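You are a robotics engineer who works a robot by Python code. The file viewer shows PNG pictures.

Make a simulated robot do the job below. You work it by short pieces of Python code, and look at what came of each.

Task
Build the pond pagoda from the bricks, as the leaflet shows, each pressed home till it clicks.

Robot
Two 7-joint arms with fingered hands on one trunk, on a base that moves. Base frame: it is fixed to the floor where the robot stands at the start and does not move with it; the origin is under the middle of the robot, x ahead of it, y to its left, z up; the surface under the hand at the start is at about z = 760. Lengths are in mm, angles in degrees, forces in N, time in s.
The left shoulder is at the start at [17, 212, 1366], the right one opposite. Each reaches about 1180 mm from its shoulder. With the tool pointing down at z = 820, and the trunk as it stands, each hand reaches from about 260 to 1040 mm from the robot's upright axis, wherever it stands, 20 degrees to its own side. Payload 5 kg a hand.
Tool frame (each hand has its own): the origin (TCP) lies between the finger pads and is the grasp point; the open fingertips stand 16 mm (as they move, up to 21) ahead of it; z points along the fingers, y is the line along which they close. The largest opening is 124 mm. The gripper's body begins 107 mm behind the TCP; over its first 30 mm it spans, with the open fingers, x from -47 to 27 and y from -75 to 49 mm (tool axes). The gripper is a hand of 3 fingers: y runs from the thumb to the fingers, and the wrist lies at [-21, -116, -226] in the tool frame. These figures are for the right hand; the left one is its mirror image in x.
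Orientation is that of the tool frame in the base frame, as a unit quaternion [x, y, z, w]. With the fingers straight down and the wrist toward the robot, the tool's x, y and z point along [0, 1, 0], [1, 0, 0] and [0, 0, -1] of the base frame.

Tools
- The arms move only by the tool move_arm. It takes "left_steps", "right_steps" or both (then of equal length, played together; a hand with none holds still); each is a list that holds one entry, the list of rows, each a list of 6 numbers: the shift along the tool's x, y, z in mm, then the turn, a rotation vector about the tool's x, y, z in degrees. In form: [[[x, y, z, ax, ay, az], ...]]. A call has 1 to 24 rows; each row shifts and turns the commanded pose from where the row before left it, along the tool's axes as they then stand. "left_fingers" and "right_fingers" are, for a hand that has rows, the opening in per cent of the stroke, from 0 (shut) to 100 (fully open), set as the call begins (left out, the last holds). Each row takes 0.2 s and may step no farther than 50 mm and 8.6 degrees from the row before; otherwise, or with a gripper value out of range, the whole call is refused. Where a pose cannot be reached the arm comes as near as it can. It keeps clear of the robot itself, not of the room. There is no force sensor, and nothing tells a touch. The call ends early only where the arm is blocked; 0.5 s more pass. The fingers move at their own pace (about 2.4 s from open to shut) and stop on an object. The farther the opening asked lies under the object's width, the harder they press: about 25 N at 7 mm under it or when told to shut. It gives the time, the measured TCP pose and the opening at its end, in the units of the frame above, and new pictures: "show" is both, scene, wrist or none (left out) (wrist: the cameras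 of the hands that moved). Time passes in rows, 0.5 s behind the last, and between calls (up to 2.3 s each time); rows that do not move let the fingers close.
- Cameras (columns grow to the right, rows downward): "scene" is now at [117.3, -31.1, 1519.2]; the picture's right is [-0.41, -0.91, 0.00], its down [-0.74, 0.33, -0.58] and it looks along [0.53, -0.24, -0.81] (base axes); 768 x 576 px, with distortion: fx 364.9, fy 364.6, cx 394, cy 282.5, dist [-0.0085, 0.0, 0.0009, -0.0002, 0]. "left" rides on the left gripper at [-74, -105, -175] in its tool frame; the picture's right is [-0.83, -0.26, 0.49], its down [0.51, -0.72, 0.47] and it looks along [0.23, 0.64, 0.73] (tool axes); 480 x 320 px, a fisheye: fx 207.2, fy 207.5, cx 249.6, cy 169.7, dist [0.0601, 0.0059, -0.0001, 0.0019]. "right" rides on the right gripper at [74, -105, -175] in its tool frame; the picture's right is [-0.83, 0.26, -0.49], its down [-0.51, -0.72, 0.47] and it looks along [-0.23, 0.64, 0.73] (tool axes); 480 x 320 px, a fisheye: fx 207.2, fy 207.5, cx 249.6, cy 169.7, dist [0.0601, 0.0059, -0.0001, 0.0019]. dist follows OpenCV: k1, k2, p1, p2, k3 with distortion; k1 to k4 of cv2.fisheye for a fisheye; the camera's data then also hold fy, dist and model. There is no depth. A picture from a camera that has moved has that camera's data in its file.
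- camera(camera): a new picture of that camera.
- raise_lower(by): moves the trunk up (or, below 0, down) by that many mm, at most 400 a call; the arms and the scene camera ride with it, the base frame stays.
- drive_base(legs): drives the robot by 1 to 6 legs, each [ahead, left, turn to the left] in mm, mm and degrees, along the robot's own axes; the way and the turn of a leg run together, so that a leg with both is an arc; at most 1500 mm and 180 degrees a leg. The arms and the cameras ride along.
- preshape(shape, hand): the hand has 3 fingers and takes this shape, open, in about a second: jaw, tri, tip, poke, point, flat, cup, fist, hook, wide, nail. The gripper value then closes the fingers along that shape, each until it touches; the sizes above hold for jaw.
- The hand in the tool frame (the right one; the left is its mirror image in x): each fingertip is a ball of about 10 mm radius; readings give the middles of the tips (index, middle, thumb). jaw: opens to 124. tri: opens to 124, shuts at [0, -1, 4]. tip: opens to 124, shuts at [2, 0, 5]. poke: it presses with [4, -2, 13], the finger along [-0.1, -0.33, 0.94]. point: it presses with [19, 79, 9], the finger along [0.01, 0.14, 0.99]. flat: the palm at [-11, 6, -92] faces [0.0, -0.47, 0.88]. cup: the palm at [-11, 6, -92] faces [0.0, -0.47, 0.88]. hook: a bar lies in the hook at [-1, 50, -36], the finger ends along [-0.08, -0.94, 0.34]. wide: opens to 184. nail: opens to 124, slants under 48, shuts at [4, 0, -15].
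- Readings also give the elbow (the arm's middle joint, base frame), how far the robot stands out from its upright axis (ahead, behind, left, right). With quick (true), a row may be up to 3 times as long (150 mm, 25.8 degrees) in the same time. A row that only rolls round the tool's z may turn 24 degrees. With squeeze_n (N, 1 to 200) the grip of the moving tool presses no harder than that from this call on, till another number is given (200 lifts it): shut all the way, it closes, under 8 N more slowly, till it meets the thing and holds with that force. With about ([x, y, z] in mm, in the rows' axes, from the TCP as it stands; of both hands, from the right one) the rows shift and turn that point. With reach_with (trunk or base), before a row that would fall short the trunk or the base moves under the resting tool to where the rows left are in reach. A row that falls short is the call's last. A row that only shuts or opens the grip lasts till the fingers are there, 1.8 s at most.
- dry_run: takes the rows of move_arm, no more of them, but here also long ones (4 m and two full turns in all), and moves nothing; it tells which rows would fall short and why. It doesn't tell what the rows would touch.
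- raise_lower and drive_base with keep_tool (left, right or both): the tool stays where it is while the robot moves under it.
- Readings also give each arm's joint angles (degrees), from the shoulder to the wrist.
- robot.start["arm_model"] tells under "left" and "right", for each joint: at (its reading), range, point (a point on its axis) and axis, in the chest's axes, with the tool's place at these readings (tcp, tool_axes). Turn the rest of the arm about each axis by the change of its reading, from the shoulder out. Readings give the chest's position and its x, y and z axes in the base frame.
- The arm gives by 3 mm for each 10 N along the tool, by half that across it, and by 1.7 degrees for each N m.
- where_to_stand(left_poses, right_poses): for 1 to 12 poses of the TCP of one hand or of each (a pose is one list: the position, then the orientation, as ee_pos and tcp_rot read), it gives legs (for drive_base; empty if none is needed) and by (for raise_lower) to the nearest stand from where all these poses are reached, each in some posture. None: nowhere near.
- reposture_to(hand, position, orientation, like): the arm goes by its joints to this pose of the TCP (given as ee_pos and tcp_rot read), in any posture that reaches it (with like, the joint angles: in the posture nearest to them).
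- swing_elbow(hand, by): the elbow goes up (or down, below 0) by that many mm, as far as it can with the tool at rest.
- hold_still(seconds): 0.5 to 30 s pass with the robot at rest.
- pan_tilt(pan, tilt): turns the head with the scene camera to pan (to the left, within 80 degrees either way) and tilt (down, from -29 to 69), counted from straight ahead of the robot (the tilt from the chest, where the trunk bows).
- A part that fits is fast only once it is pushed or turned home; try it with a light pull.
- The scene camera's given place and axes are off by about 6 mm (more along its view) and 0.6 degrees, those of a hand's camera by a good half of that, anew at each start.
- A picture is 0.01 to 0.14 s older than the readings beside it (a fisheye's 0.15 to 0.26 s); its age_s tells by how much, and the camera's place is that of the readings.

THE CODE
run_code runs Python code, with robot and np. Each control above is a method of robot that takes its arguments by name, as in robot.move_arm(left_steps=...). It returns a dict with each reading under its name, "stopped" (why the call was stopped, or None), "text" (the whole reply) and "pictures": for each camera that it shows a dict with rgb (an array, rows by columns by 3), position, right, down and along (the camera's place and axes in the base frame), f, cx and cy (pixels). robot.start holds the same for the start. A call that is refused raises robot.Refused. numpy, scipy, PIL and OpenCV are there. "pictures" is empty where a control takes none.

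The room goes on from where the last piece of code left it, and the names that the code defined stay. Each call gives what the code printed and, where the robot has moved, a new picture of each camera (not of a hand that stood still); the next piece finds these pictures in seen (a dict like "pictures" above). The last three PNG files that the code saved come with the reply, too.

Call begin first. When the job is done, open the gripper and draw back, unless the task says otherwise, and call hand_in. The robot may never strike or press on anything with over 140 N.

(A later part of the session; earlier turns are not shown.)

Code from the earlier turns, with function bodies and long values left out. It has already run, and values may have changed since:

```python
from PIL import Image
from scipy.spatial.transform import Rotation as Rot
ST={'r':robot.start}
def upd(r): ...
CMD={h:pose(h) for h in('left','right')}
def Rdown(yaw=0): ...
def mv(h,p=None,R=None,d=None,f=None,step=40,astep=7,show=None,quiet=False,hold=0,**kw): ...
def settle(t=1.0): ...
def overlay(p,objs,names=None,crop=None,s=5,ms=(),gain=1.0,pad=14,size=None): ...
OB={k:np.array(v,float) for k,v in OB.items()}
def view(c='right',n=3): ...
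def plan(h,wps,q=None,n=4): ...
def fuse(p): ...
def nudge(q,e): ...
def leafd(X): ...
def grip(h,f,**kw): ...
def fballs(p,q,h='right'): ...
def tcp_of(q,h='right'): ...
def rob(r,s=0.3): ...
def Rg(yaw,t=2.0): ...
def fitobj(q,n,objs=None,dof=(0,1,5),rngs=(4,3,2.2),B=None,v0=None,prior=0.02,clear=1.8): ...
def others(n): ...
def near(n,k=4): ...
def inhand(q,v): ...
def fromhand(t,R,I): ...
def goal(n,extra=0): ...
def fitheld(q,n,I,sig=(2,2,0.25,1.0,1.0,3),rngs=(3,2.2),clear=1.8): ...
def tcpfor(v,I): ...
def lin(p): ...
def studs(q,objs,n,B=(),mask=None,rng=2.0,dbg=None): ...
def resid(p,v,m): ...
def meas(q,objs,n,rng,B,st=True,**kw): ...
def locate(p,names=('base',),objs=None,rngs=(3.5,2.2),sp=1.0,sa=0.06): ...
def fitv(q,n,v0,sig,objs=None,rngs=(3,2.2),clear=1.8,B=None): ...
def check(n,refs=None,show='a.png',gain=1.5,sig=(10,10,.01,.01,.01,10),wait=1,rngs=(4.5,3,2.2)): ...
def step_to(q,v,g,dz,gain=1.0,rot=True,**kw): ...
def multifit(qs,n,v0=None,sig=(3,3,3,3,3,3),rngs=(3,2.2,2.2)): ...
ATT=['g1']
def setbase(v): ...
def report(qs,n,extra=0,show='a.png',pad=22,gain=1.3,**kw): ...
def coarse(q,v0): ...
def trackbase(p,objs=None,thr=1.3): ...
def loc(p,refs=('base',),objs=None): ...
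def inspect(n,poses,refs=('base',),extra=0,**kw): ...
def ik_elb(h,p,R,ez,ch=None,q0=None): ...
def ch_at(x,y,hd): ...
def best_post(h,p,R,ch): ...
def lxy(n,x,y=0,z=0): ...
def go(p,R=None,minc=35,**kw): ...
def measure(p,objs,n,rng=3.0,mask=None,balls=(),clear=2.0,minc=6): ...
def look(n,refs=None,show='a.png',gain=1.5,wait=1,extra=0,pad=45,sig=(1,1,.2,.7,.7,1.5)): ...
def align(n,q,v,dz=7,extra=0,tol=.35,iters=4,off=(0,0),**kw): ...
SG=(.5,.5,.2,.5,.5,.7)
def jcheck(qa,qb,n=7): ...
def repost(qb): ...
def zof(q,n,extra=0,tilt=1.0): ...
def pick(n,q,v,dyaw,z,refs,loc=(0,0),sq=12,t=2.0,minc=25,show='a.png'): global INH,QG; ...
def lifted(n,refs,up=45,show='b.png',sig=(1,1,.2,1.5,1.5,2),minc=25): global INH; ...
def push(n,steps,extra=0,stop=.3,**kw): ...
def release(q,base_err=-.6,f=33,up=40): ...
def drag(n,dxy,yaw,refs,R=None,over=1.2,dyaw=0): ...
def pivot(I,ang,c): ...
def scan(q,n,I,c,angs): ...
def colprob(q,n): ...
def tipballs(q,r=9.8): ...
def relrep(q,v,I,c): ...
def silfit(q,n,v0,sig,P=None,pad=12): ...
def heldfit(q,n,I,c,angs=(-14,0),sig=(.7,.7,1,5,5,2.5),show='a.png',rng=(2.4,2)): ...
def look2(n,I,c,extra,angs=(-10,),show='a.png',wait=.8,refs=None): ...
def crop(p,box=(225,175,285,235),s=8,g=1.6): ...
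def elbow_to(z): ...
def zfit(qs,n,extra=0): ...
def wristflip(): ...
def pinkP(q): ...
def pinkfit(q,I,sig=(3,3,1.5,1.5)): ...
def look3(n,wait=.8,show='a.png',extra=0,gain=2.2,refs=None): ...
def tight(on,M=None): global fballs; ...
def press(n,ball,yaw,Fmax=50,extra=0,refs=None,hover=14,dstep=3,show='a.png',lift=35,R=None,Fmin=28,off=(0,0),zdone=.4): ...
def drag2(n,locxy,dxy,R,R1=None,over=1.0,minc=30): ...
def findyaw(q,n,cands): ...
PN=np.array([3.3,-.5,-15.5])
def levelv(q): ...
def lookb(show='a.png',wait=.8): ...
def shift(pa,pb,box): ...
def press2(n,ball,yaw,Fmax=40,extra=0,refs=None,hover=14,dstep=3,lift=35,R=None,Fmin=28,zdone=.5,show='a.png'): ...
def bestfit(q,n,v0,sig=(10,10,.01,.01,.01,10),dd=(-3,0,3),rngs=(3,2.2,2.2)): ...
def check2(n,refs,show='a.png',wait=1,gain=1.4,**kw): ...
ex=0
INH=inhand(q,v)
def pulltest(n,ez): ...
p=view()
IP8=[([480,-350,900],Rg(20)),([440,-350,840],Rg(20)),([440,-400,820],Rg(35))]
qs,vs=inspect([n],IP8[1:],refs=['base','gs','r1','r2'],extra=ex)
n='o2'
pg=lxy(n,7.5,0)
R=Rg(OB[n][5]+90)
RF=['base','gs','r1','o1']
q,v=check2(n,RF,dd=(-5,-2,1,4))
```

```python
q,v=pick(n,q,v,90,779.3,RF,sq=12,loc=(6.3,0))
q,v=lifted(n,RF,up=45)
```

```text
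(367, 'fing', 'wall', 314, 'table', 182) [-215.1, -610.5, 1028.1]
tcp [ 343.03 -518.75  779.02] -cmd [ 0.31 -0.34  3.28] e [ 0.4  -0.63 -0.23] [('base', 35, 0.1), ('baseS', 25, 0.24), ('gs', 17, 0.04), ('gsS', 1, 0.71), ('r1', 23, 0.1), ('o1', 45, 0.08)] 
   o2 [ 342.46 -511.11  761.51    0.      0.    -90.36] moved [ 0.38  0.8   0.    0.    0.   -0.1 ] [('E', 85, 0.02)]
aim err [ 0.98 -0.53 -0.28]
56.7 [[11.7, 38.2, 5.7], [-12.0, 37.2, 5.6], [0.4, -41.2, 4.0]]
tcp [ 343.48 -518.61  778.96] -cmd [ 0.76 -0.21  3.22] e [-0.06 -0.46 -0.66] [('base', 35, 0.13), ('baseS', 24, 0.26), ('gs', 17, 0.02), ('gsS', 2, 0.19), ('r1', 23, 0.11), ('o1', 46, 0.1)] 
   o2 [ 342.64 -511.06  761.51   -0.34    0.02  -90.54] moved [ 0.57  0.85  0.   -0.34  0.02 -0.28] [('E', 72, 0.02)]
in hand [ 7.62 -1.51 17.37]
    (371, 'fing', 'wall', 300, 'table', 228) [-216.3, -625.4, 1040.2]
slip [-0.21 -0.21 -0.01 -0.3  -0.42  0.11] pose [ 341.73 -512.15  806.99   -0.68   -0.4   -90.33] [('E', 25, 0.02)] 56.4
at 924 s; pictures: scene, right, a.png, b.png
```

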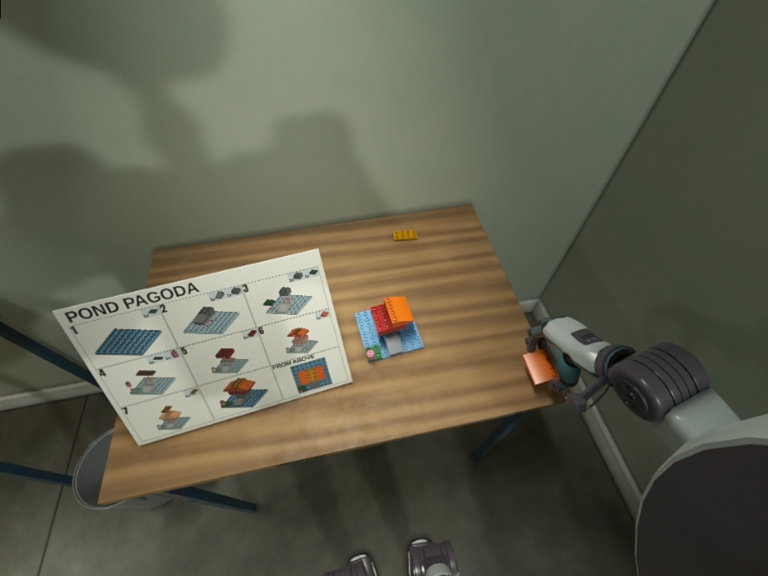

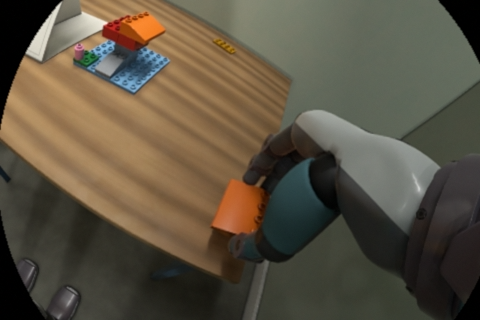

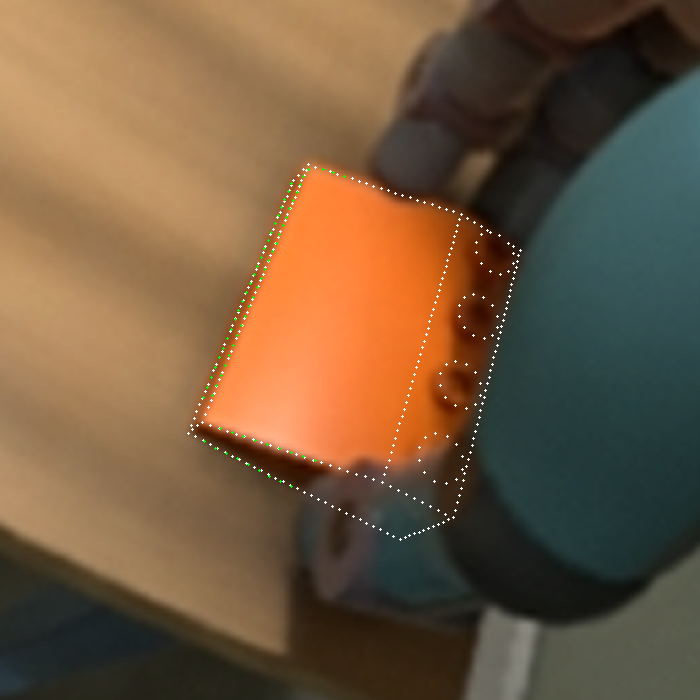

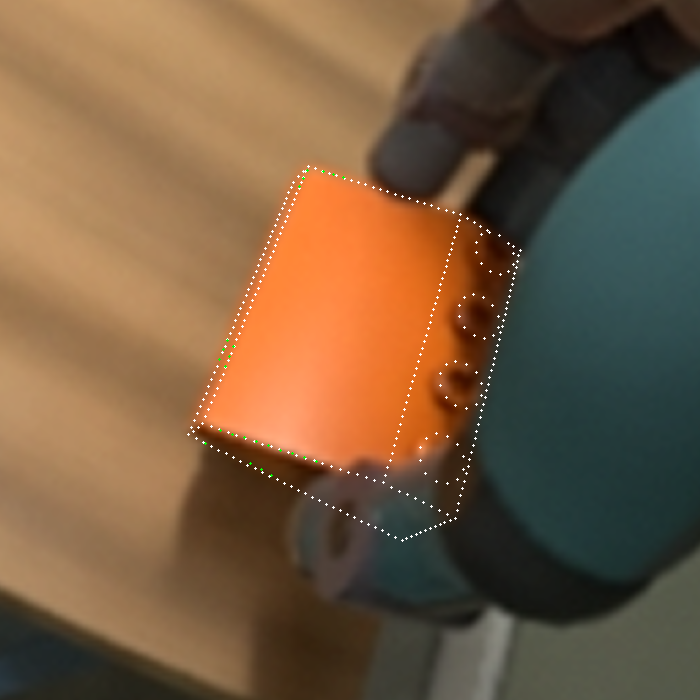

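```python
ex=0; tg,Rt=tcpfor(goal(n,ex),INH); print(tg)
plan('right',[([430,-450,895],Rg(2)),(tg+[0,3,46],Rt),(tg,Rt)])
go([430,-450,895],Rg(2),step=20,quiet=True)
go(tg+[0,3,46],Rt,step=20,quiet=True)
q,v=look(n,extra=ex,sig=(1,1,.2,1,1,1))
```

```text
[ 510.71 -217.11  849.37]
[ 430. -450.  895.] q [ -9.  34.   4. 138.  22. -75.  21.] e 0.0 elb [ -86. -629.  982.] end (302, 'fing', 'wall', 296, 'table', 253) worst (302, 'fing')
[ 510.71 -214.11  895.37] q [ 13.  15. -25. 129.  -1. -88.  24.] e 0.0 elb [  67. -463.  899.] end (65, 'fing', 'wall', 291, 'table', 172) worst (65, 'fing')
[ 510.71 -217.11  849.37] q [ 10.  16. -25. 125.  -2. -82.  25.] e 0.0 elb [  44. -471.  899.] end (64, 'hand', 'wall', 291, 'table', 149) worst (64, 'hand')
    (303, 'fing', 'wall', 292, 'table', 257) [-86.1, -634.2, 981.1]
    (63, 'fing', 'wall', 292, 'table', 176) [76.4, -470.3, 900.6]
tcp-cmd [-0.78 -0.95  4.75] e [-0.59 -1.62  0.13] [('base', 26, 0.1), ('baseS', 19, 0.15), ('gs', 9, 0.11), ('green', 4, 0.09), ('greenS', 1, 0.15), ('pinkS', 1, 0.19), ('r2', 11, 0.24), ('r2S', 1, 0.33)] 
   slip [-0.18 -0.19 -0.01 -0.11 -0.31  0.13] [('E', 47, 0.03)] | OFF [-0.97  1.79 50.71 -0.15 -0.55  0.16] w 56.4
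at 929 s; pictures: scene, right, a.png
```

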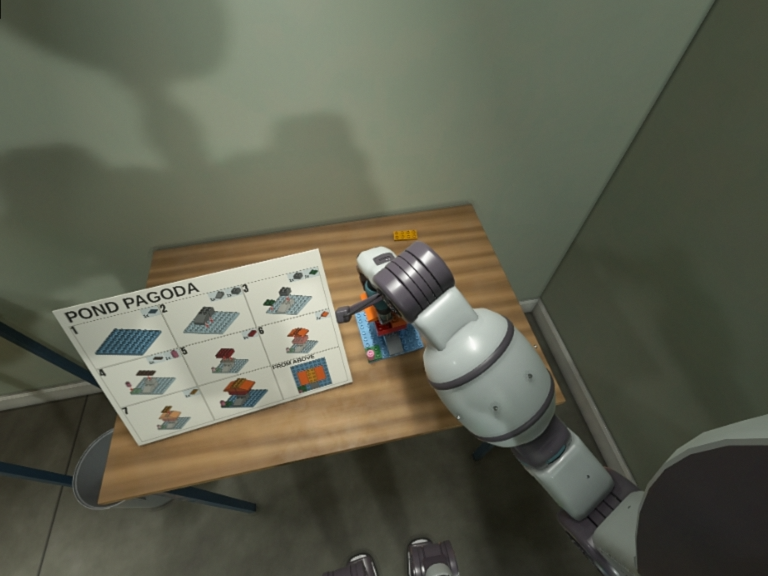

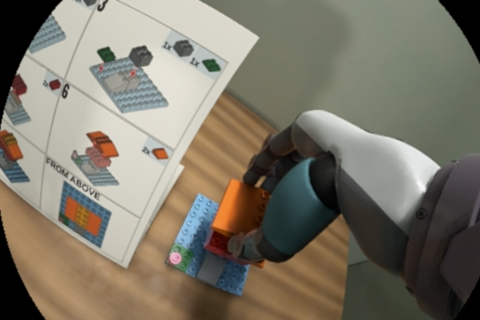

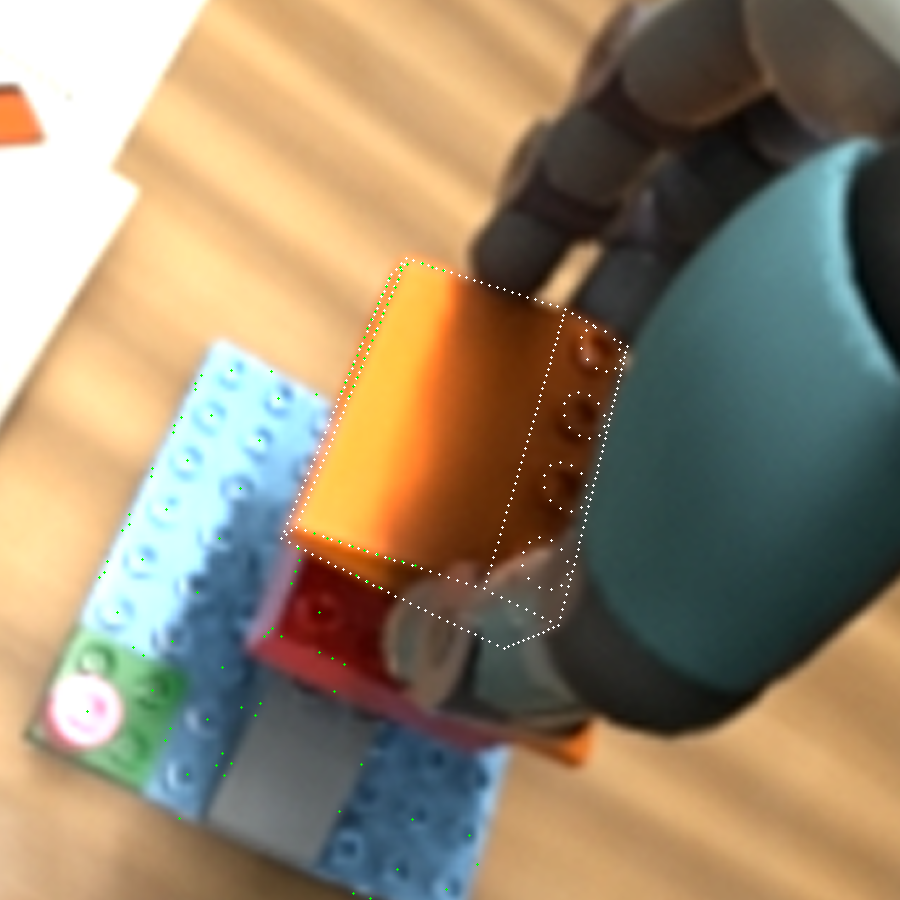

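```python
side=Rot.from_euler('z',OB['base'][5],degrees=True).apply([0,1.8,0])
step_to(q,v,goal(n,ex)+np.r_[side,0,0,0],25,rot=False); q,v=look(n,extra=ex,sig=SG,show=None)
step_to(q,v,goal(n,ex)+np.r_[side,0,0,0],13,rot=False); q,v=look(n,extra=ex,sig=SG,show=None)
q,v=align(n,q,v,dz=6.8,extra=ex,sig=SG,tol=.5,off=(0,.2))
```

```text
tcp-cmd [ 0.68 -1.26  4.2 ] e [-0.11 -1.63  0.27] [('base', 31, 0.09), ('baseS', 18, 0.22), ('gs', 11, 0.15), ('green', 4, 0.16), ('pinkS', 1, 0.09), ('r2', 8, 0.28)] 
   slip [-0.21 -0.15 -0.02 -0.07 -0.07  0.18] [('E', 51, 0.02)] | OFF [ 1.22  1.52 24.44 -0.15 -0.28  0.22] w 56.4
tcp-cmd [ 0.75 -1.37  3.87] e [-0.15 -1.28  0.01] [('base', 29, 0.1), ('baseS', 17, 0.17), ('gs', 12, 0.09), ('green', 4, 0.04), ('greenS', 1, 0.36), ('pinkS', 1, 0.12), ('r2', 9, 0.2)] 
   slip [ 0.05  0.   -0.02 -0.34 -0.08 -0.2 ] [('E', 37, 0.03)] | OFF [ 0.31  1.8  12.65 -0.12 -0.46 -0.72] w 56.9
   PLATE NOT FOUND WELL (np.int64(7), 15) [-0.07  1.69  0.24  0.   -0.    0.33]
tcp-cmd [ 0.51 -1.72  4.13] e [-0.03 -1.54  0.17] [('base', 29, 0.09), ('baseS', 16, 0.24), ('gs', 13, 0.09), ('green', 5, 0.08), ('pinkS', 1, 0.16), ('r2', 7, 0.19)] 
   slip [-0.03  0.05 -0.03 -0.31 -0.08  0.08] [('E', 39, 0.03)] | OFF [-0.32 -0.1   7.04 -0.06 -0.48  0.33] w 56.8
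at 935 s; pictures: scene, right, a.png
```

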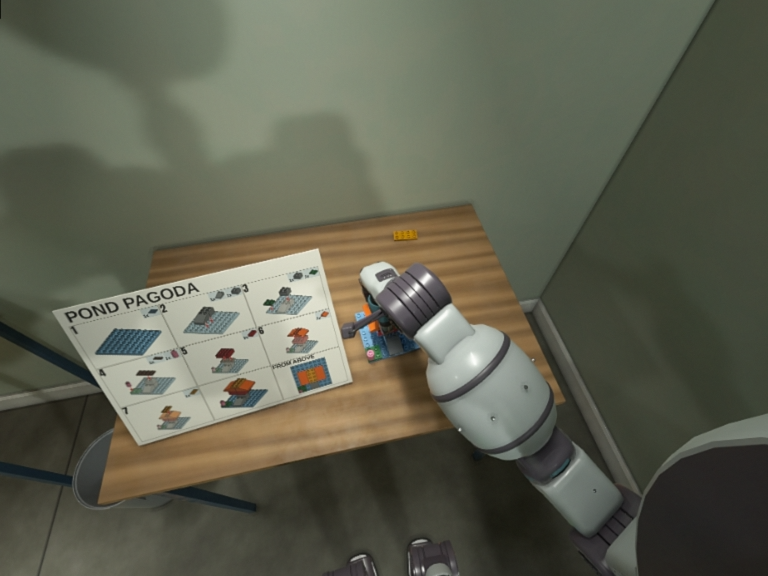

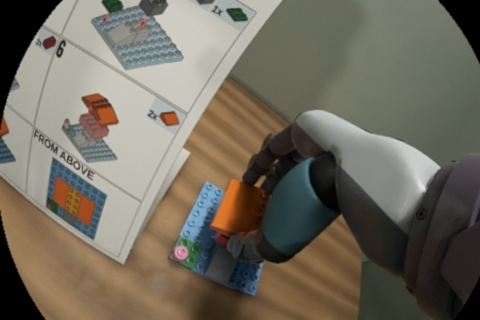

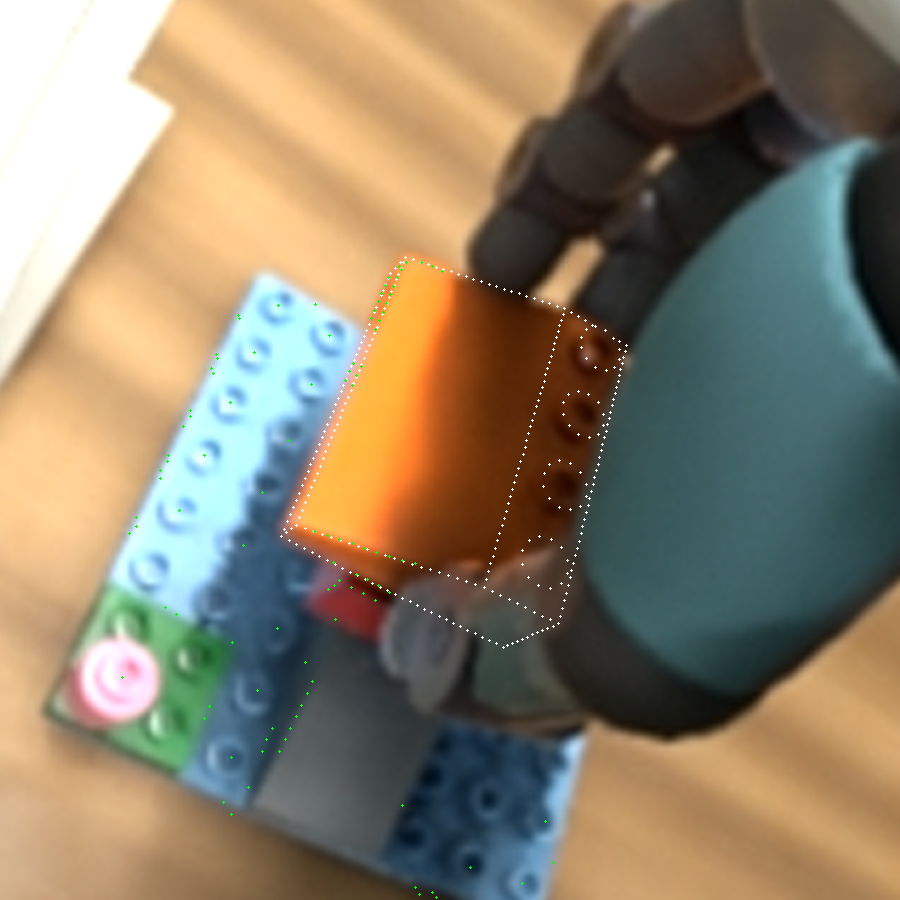

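```python
err0=tcp_of(q)[0]-CMD['right'][0]
mv('right',d=[.2,.2,-4.2],step=3,quiet=True); q,v=look(n,extra=ex,sig=SG,show=None); print('F',(tcp_of(q)[0]-CMD['right'][0]-err0)*3.33)
q,v=push(n,[2],extra=ex); print('F',(tcp_of(q)[0]-CMD['right'][0]-err0)*3.33, ST['r']['right_fingertips'])
```

```text
plate moved [0.51 2.13 0.33] (np.int64(9), 16)
tcp-cmd [0.77 0.31 5.35] e [-0.21 -0.12  0.03] [('base', 31, 0.14), ('baseS', 16, 0.19), ('gs', 16, 0.14), ('green', 5, 0.1), ('greenS', 1, 0.26), ('pinkS', 1, 0.19), ('r2', 8, 0.14)] 
   slip [ 0.11  0.07 -0.01 -0.29 -0.02 -0.07] [('E', 34, 0.04)] | OFF [-0.08  0.04  4.09 -0.03 -0.37 -0.13] w 57.3
F [0.86 6.75 4.07]
tcp-cmd [0.64 0.3  6.95] e [-0.42 -0.19 -0.07] [('base', 30, 0.14), ('baseS', 16, 0.18), ('gs', 16, 0.12), ('green', 5, 0.13), ('pink', 1, 0.15), ('pinkS', 1, 0.18), ('r2', 8, 0.16)] 
   slip [ 0.26  0.02  0.   -0.3  -0.02 -0.08] [('E', 35, 0.04)] | OFF [-0.03 -0.01  3.71  0.05 -0.37 -0.14] w 57.0
F [0.44 6.71 9.39] [[12.5, 38.6, 4.7], [-12.1, 37.7, 5.2], [0.5, -41.3, 2.7]]
at 938 s; pictures: scene, right, a.png
```

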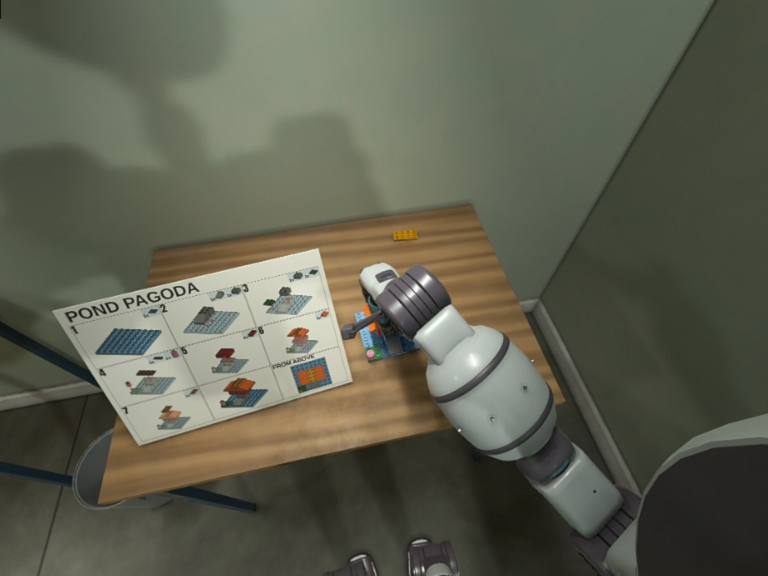

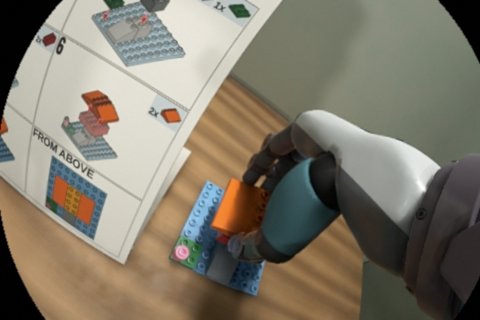

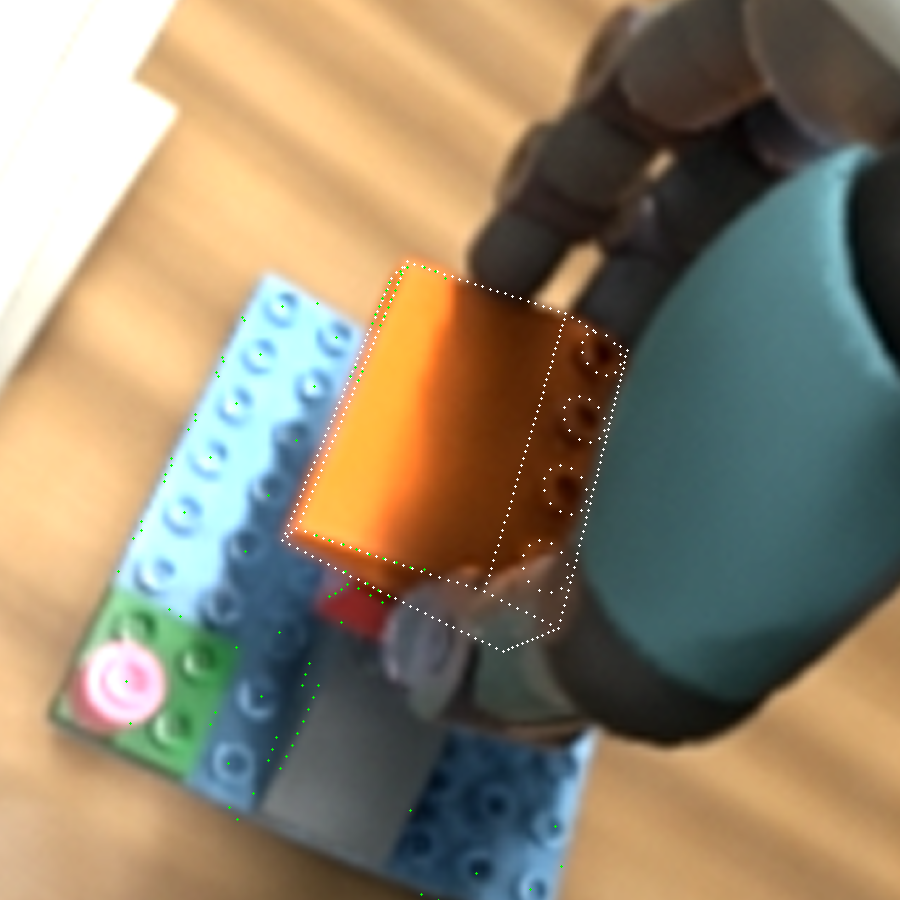

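```python
r=grip('right',0,squeeze_n=30)
for i in range(8):
    q,v=push(n,[2],extra=ex,show='a.png'); F=(tcp_of(q)[0]-CMD['right'][0]-err0)*3.33; print('F',F)
    if F[2]>38: break
```

```text
tcp-cmd [0.9  0.55 7.85] e [0.03 0.79 0.32] [('base', 38, 0.16), ('baseS', 16, 0.22), ('gs', 16, 0.21), ('green', 5, 0.13), ('greenS', 1, 0.34), ('pinkS', 1, 0.12), ('r2', 7, 0.19)] 
   slip [ 0.36 -0.16  0.03 -0.2   0.03 -0.15] [('E', 33, 0.04)] | OFF [ 0.31  0.07  2.63  0.09 -0.28 -0.33] w 56.1
F [ 1.29  7.54 12.37]
tcp-cmd [0.78 0.7  9.46] e [-0.09  0.8   0.28] [('base', 36, 0.19), ('baseS', 16, 0.15), ('gs', 14, 0.15), ('green', 4, 0.16), ('greenS', 1, 0.22), ('pink', 1, 0.2), ('pinkS', 1, 0.16), ('r2', 5, 0.29)] 
   slip [ 0.38 -0.27  0.04 -0.14  0.07 -0.2 ] [('E', 33, 0.04)] | OFF [ 0.24  0.1   2.25  0.23 -0.28 -0.38] w 56.2
F [ 0.9   8.05 17.74]
   plate moved [-1.06 -1.19 -0.41] (np.int64(11), 16)
tcp-cmd [-0.18 -0.21 11.51] e [-0.06  0.03  0.05] [('base', 36, 0.13), ('baseS', 16, 0.2), ('gs', 15, 0.1), ('green', 4, 0.07), ('pinkS', 1, 0.11), ('r2', 7, 0.12)] 
   slip [ 0.43 -0.35  0.05 -0.12  0.08 -0.23] [('E', 33, 0.05)] | OFF [ 0.24  0.3   2.32  0.31 -0.2  -0.04] w 56.0
F [-2.31  5.03 24.57]
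tcp-cmd [-0.05 -0.22 13.28] e [-0.33 -0.69 -0.02] [('base', 36, 0.12), ('baseS', 12, 0.18), ('gs', 16, 0.08), ('green', 4, 0.07), ('pinkS', 1, 0.11), ('r2', 7, 0.11)] 
   slip [ 0.47 -0.49  0.06 -0.03  0.14 -0.42] [('E', 33, 0.04)] | OFF [ 0.39  0.17  2.1   0.43 -0.1  -0.08] w 56.4
F [-1.89  4.99 30.46]
tcp-cmd [ 0.16 -0.3  14.19] e [-0.62 -0.95  0.06] [('base', 37, 0.15), ('baseS', 12, 0.2), ('gs', 16, 0.13), ('green', 4, 0.07), ('pinkS', 1, 0.15), ('r2', 6, 0.16)] 
   slip [ 0.49 -0.51  0.07  0.08  0.16 -0.37] [('E', 33, 0.05)] | OFF [ 0.68  0.06  1.02  0.74 -0.12 -0.01] w 56.4
F [-1.18  4.74 33.49]
tcp-cmd [-0.16 -0.08 15.14] e [-0.36 -1.   -0.09] [('base', 34, 0.12), ('baseS', 12, 0.16), ('gs', 15, 0.13), ('green', 4, 0.02), ('pinkS', 1, 0.18), ('r2', 4, 0.14)] 
   slip [ 0.45 -0.53  0.08  0.18  0.17 -0.37] [('E', 29, 0.05)] | OFF [ 0.34  0.26 -0.02  0.9  -0.11 -0.04] w 56.4
F [-2.24  5.45 36.68]
tcp-cmd [-0.01 -0.02 16.81] e [-0.34 -0.86 -0.2 ] [('base', 35, 0.12), ('baseS', 12, 0.18), ('gs', 16, 0.15), ('green', 4, 0.05), ('pinkS', 1, 0.12), ('r2', 4, 0.21)] 
   slip [ 0.51 -0.56  0.09  0.19  0.19 -0.41] [('E', 30, 0.04)] | OFF [ 0.57  0.29 -0.36  0.96 -0.12 -0.09] w 56.4
F [-1.74  5.65 42.22]
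at 946 s; pictures: scene, right, a.png
```

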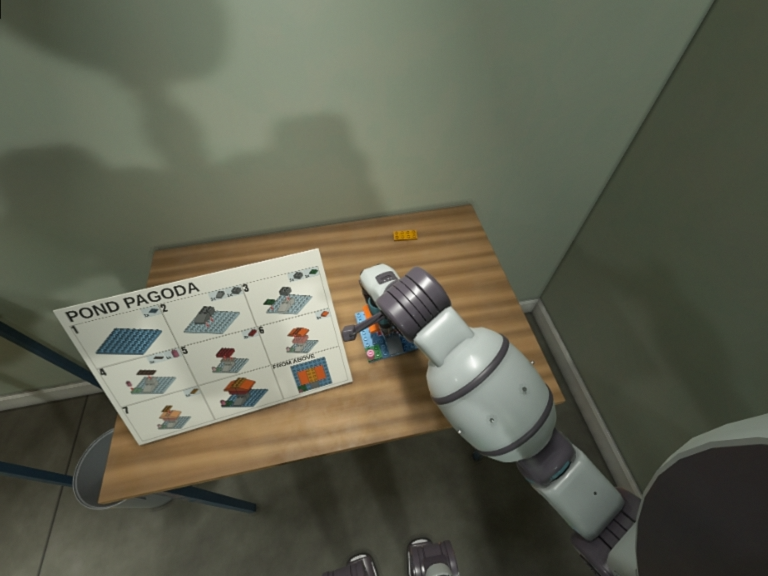

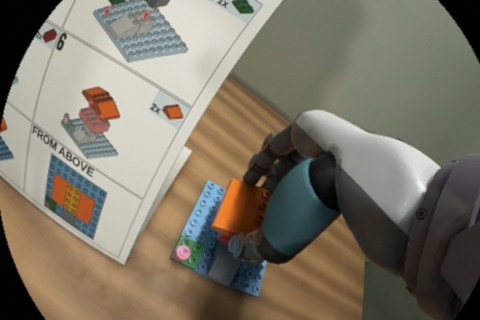

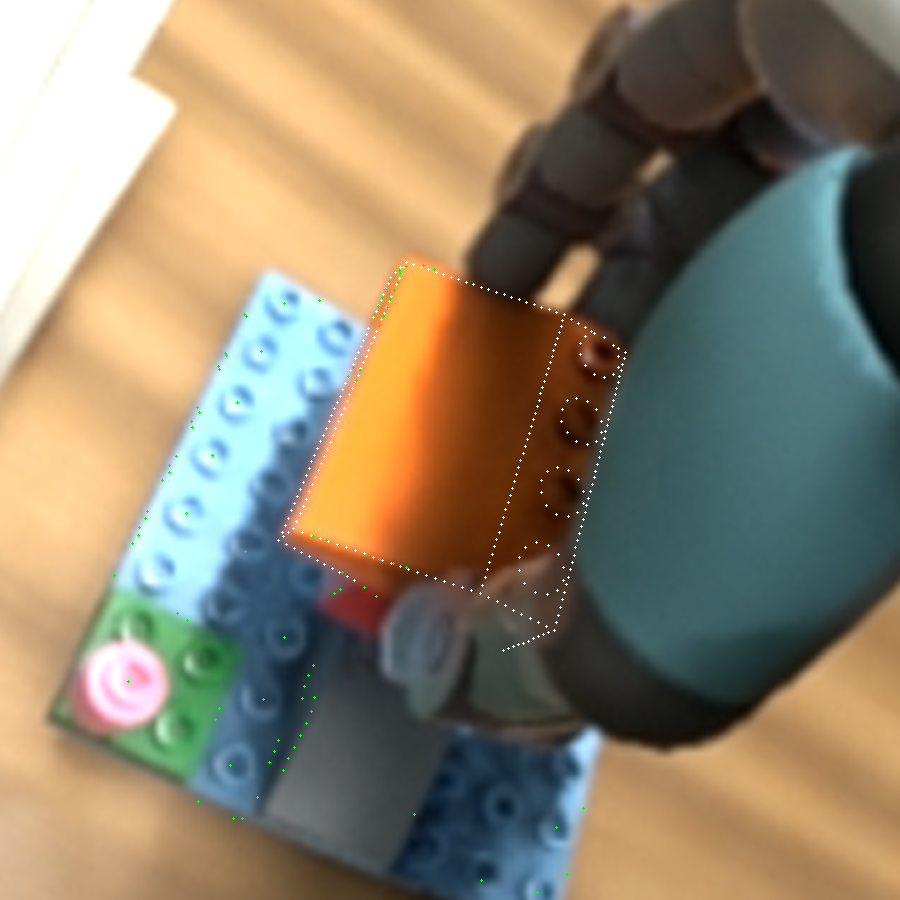

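```python
for i in range(2):
    q,v=push(n,[2],extra=ex,show='a.png'); F=(tcp_of(q)[0]-CMD['right'][0]-err0)*3.33; print('F',F, q['r']['right_fingertips'])
```

```text
PLATE NOT FOUND WELL (np.int64(7), 13) [ 1.56  0.87  0.17 -0.   -0.    0.37]
tcp-cmd [ 0.57 -0.26 16.68] e [-1.02 -0.8  -0.42] [('base', 36, 0.11), ('baseS', 12, 0.23), ('gs', 15, 0.14), ('green', 4, 0.07), ('pinkS', 1, 0.15), ('r2', 5, 0.29)] 
   slip [ 0.99 -0.61  0.12 -0.08  0.22 -0.52] [('E', 28, 0.05)] | OFF [ 1.61  0.04 -2.43  0.65  0.06 -0.16] w 56.4
F [ 0.2   4.86 41.78] [[12.5, 37.0, 3.6], [-12.8, 37.2, 4.0], [0.6, -40.7, 3.6]]
tcp-cmd [ 0.81 -0.32 16.74] e [-0.71 -0.74 -0.35] [('base', 36, 0.13), ('baseS', 12, 0.28), ('gs', 14, 0.13), ('green', 4, 0.13), ('pinkS', 1, 0.05), ('r2', 5, 0.24)] 
   slip [ 1.38 -0.86  0.15 -0.35  0.27 -0.95] [('E', 29, 0.07)] | OFF [ 2.2  -0.29 -4.35  0.22  0.06 -0.62] w 56.2
F [ 0.99  4.66 41.98] [[12.5, 37.0, 3.6], [-12.8, 37.2, 4.0], [0.6, -40.7, 3.6]]
at 948 s; pictures: scene, right, a.png
```

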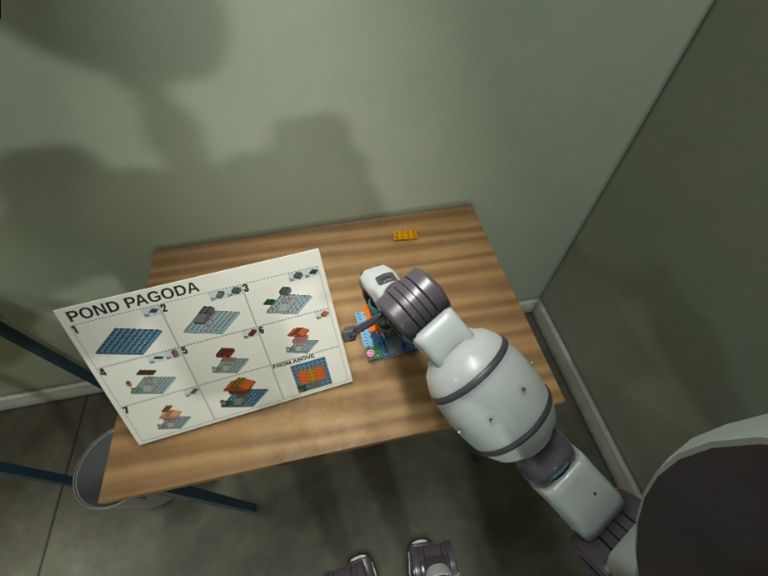

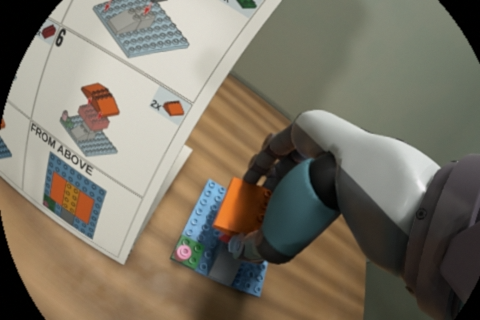

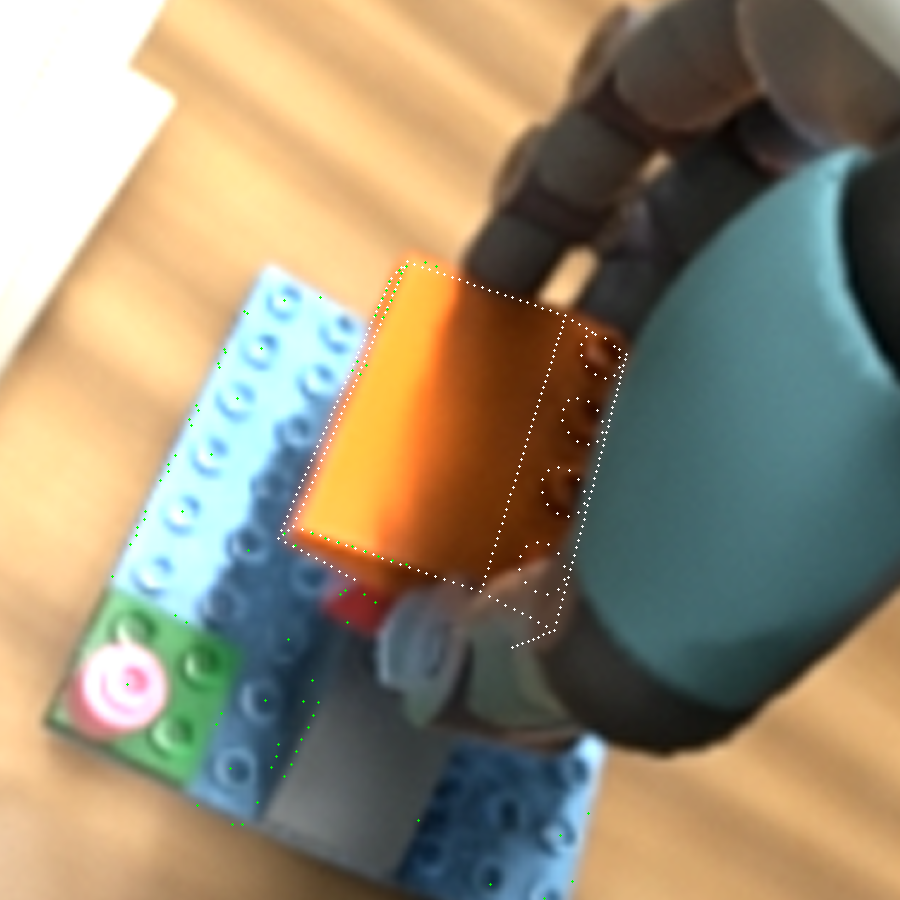

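```python
mv('right',d=[0,0,F[2]/3.33-1],step=2,quiet=True,hold=2)
grip('right',64); settle(.5); print(ST['r']['right_width']); mv('right',d=[0,0,14],step=3,quiet=True); mv('right',d=[0,0,42],step=10,quiet=True)
OB[n]=goal(n,ex); ATT.append(n)
go([500,-330,905],Rg(20),step=25,quiet=True)
r=upd(robot.preshape(shape='poke',hand='right')); r=grip('right',0,squeeze_n=200)
IP9=[([440,-300,890],Rg(10)),([420,-330,830],Rg(15))]
plan('right',IP9)
qs,vs=inspect(['o1',n],IP9,refs=['base','gs','r1','r2'],extra=ex); zfit(qs,n,ex); zfit(qs,'o1',0); print(OB['base'])
```

```text
77.6
    (169, 'fing', 'wall', 304, 'table', 205) [39.5, -598.1, 950.5]
[ 440. -300.  890.] q [  2.  25. -16. 138.  10. -82.  21.] e 0.0 elb [ -21. -555.  928.] end (143, 'fing', 'wall', 361, 'table', 236) worst (143, 'fing')
[ 420. -330.  830.] q [ -6.  31. -13. 134.  14. -69.  17.] e 0.0 elb [ -71. -595.  956.] end (164, 'fing', 'wall', 330, 'table', 197) worst (148, 'fing')
   PLATE NOT FOUND WELL (np.int64(6), 14) [-0.92  0.63  0.11 -0.   -0.    0.06]
[(array([ 0.47, -0.49, -0.47]), [('base', 21, 0.19), ('baseS', 13, 0.29), ('gs', 5, 0.12), ('gsS', 1, 0.34), ('r1', 9, 0.14), ('r2', 8, 0.15)]), (array([0.74, 0.14, 0.32]), [('base', 18, 0.11), ('baseS', 20, 0.19), ('gs', 8, 0.13), ('gsS', 2, 0.8), ('r1', 16, 0.23), ('r2', 13, 0.28)])]
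o1 off goal [ 0.43  0.04  0.15  0.28 -0.06 -0.04] [(50, 0.05), (4, 0.07), (54, 0.05), (4, 0.13)]
o2 off goal [ 0.42  0.1  -0.21 -0.37  0.17  0.3 ] [(39, 0.06), (4, 0.1), (56, 0.08), (4, 0.05)]
   o2 z over home 0.38 [(39, 0.09), (4, 0.1)]
   o2 z over home 0.17 [(59, 0.08), (4, 0.12)]
   o1 z over home 0.73 [(50, 0.09), (4, 0.08)]
   o1 z over home 0.66 [(54, 0.06), (4, 0.11)]
[ 510.95 -232.63  761.51    0.      0.      5.43]
at 963 s; pictures: scene, right, a.png
```

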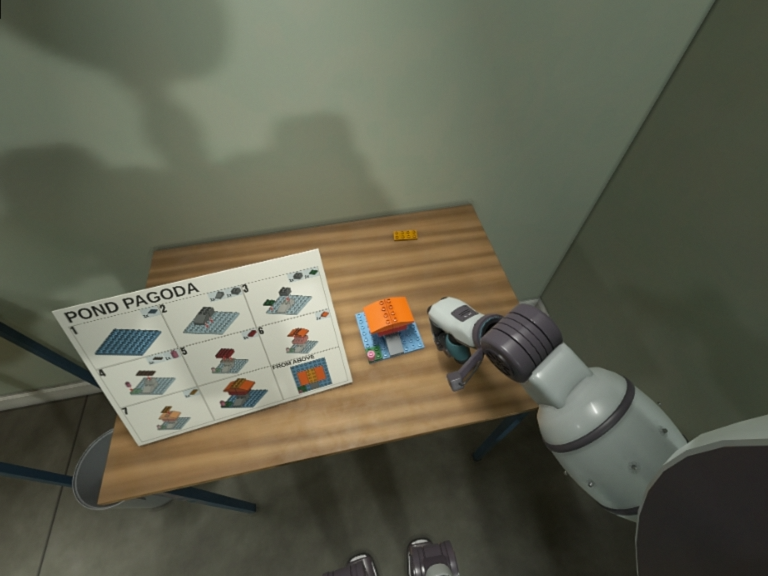

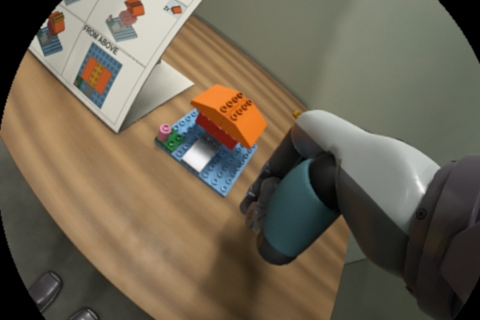

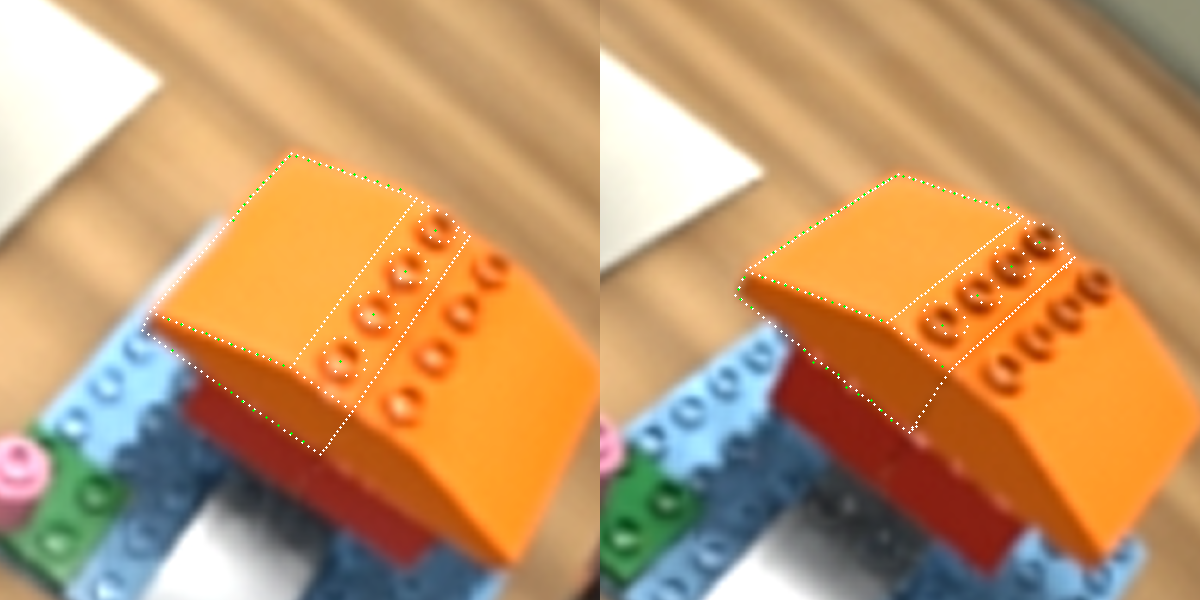

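```python
n='yel'
go([440,-400,890],Rg(15),step=25,quiet=True)
elbow_to(1030)
plan('right',[([600,-400,890],Rdown(15)),([770,-345,820],Rdown(15)),([790,-338,780],Rdown(15))])
go([600,-400,890],Rdown(15),step=30,quiet=True)
go([765,-350,820],Rdown(15),step=25,quiet=True)
settle(1); p=view(); q=locate(p,['base','o1','r1']); print(q['e'],q['stat'],tcp_of(q)[0]-CMD['right'][0])
v,ms=bestfit(q,n,OB[n]); Image.fromarray(overlay(q,{**OB,n:v},[n],size=700,pad=25,ms=ms,gain=1.3)).save('a.png')
```

```text
(236, 'fing', 'wall', 271, 'table', 254) [-50.7, -652.9, 991.0]
elbow [-3.3, 45.3, -7.8, 136.4, 27.1, -69.1, 23.4] [-34.1, -693.6, 1024.2] [0.3 2.1 2.1]
[ 600. -400.  890.] q [ 21.  39. -17. 116.  33. -73.  16.] e 0.0 elb [ 116. -649.  997.] end (228, 'cam', 'wall', 201, 'table', 221) worst (228, 'cam')
[ 770. -345.  820.] q [ 39.  25. -26.  86.  29. -65.   8.] e 0.0 elb [ 249. -542.  989.] end (179, 'cam', 'wall', 31, 'table', 149) worst (176, 'cam')
[ 790. -338.  780.] q [ 40.  22. -27.  78.  28. -59.   6.] e 0.0 elb [ 262. -522.  987.] end (191, 'cam', 'wall', 11, 'table', 147) worst (181, 'cam')
    (227, 'cam', 'wall', 202, 'table', 223) [122.0, -651.1, 999.3]
    (181, 'cam', 'wall', 36, 'table', 149) [249.1, -551.1, 992.4]
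[ 0.08  0.01 -0.02  0.   -0.    0.  ] [('base', 20, 0.04)] [ 2.31 -0.95  3.48]
best 34.3 [ 790.4  -334.18  761.51    0.     -0.     82.88] [('E', 28, 0.08), ('S', 5, 0.04)]
at 971 s; pictures: scene, right, a.png
```

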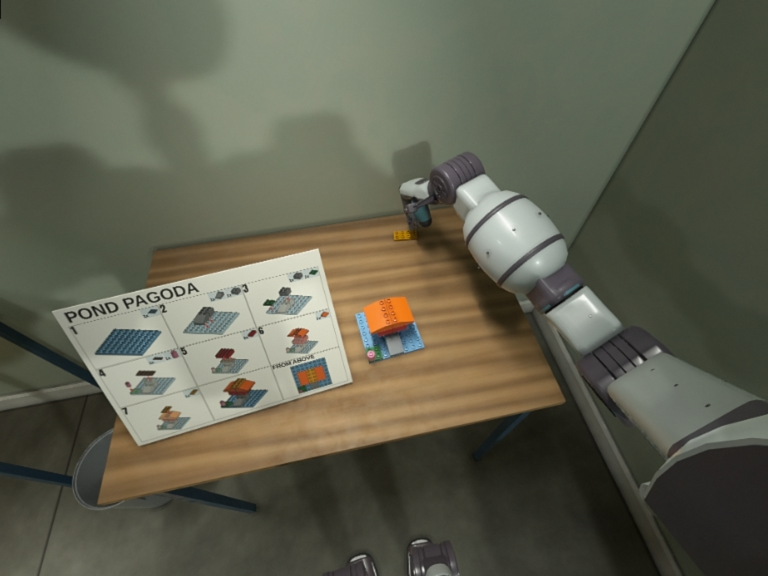

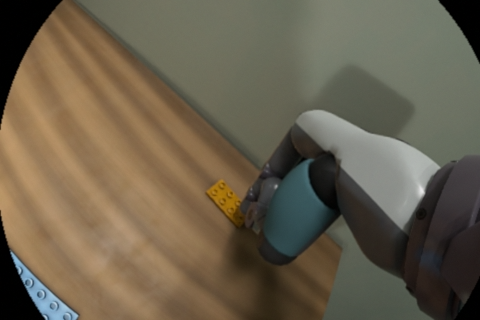

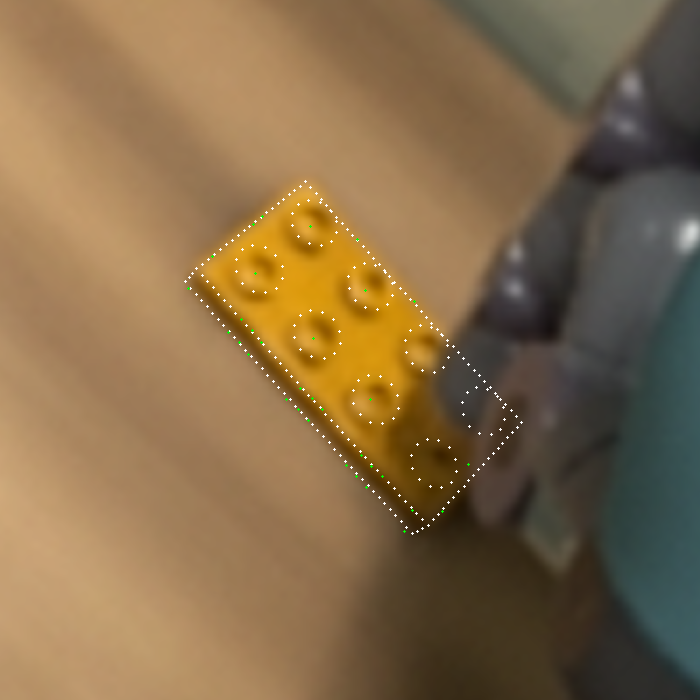

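```python
OB[n]=v
drag2(n,(0,0),(-95,5),Rdown(15),Rdown(35),over=1.0,minc=30)
go(CMD['right'][0]+[-5,-25,15],step=15,quiet=True)
settle(1); p=view(); q=locate(p,['base','o1','r1']); print(q['e'],q['stat'],tcp_of(q)[0]-CMD['right'][0])
v,ms=findyaw(q,n,[OB[n]+[-95+dx,5+dy,0,0,0,a] for a in(0,8,16,24) for dx,dy in((0,0),(4,0),(0,4),(0,-4))])
v,ms=bestfit(q,n,v); Image.fromarray(overlay(q,{**OB,n:v},[n],size=700,pad=25,ms=ms,gain=1.3)).save('a.png')
```

```text
(189, 'cam', 'wall', 10, 'table', 150) [261.8, -526.5, 993.6]
contact [1.16 1.2  3.02] load 13.268932429094786
    (189, 'cam', 'wall', 112, 'table', 151) [205.4, -589.8, 991.3]
load 2.2686120583268803
    (209, 'cam', 'wall', 117, 'table', 166) [205.2, -611.4, 1006.7]
[-0.37  0.43  0.1  -0.01 -0.   -0.  ] [('base', 55, 0.07), ('baseS', 24, 0.15), ('o1', 42, 0.09), ('o1S', 2, 0.88)] [0.74 2.31 4.47]
47.176553002502885 [ 697.82 -328.89  761.51   -0.      0.     93.57] [('E', 32, 0.07), ('S', 8, 0.11)]
best 45.2 [ 697.85 -328.9   761.51   -0.      0.     93.76] [('E', 32, 0.08), ('S', 7, 0.12)]
at 984 s; pictures: scene, right, a.png
```

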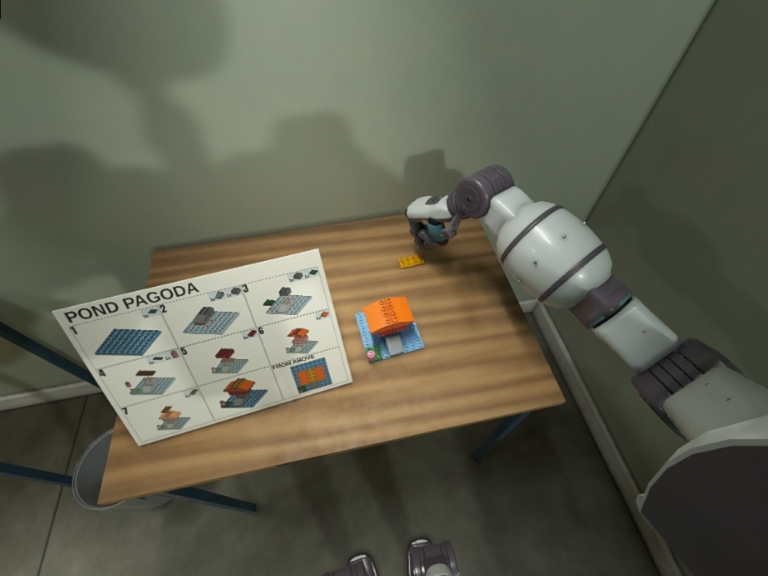

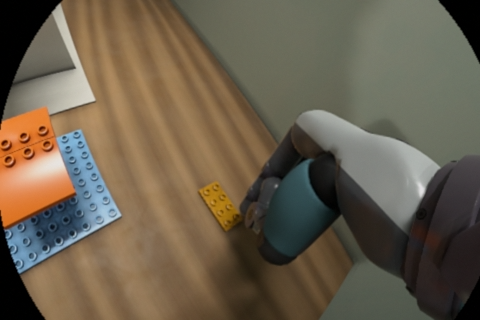

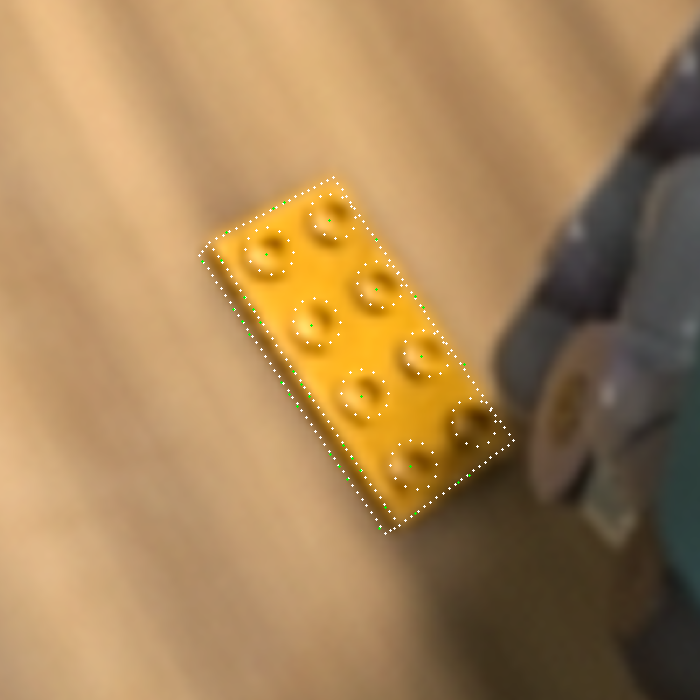

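```python
OB[n]=v
R=Rg(OB[n][5]-90); tg=np.r_[OB[n][:2],0]-R.apply(PN)*[1,1,0]
go(np.r_[tg[:2],830],R,step=15,astep=6,quiet=True)
r=upd(robot.preshape(shape='nail',hand='right')); r=grip('right',35,squeeze_n=5); r=settle(.5); print(r['right_width'],r['right_fingertips'])
go(np.r_[tg[:2],780],R,step=10,quiet=True)
RF=['base','o1','o2','r1']
q,v=check2(n,RF,dd=(-1.5,1.5),show=None)
OB[n]=v; R=Rg(OB[n][5]-90); tg=np.r_[OB[n][:2],0]-R.apply(PN)*[1,1,0]; err=tcp_of(q)[0]-CMD['right'][0]
go(np.r_[tg[:2],759.5]-err,R,step=6,quiet=True)
q,v=check2(n,RF,dd=(-1,1)); t=tcp_of(q)[0]; print('aim',t-np.r_[tg[:2],759.5]); err=t-CMD['right'][0]
```

```text
(122, 'cam', 'wall', 102, 'table', 146) [189.0, -547.1, 959.2]
42.8 [[3.5, 32.3, -14.0], [-13.4, -4.4, -56.5], [2.6, -32.3, -15.9]]
    (129, 'cam', 'wall', 100, 'table', 131) [176.5, -537.3, 950.6]
tcp-cmd [ 1.75 -0.94  2.55] e [ 0.68  0.15 -0.18] [('base', 86, 0.05), ('baseS', 7, 0.13)]
best 37.0 [ 698.14 -328.99  761.51   -0.      0.     93.84] [('E', 41, 0.07), ('S', 5, 0.18)]
    (131, 'cam', 'wall', 102, 'table', 125) [171.9, -533.6, 947.2]
tcp-cmd [ 1.2  -0.25  4.07] e [ 0.27 -0.4  -0.19] [('base', 92, 0.09), ('baseS', 6, 0.12)]
best 46.4 [ 697.99 -328.78  761.51   -0.     -0.     93.75] [('E', 46, 0.06), ('S', 4, 0.08)]
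aim [-0.56  0.69  1.52]
at 995 s; pictures: scene, right, a.png
```

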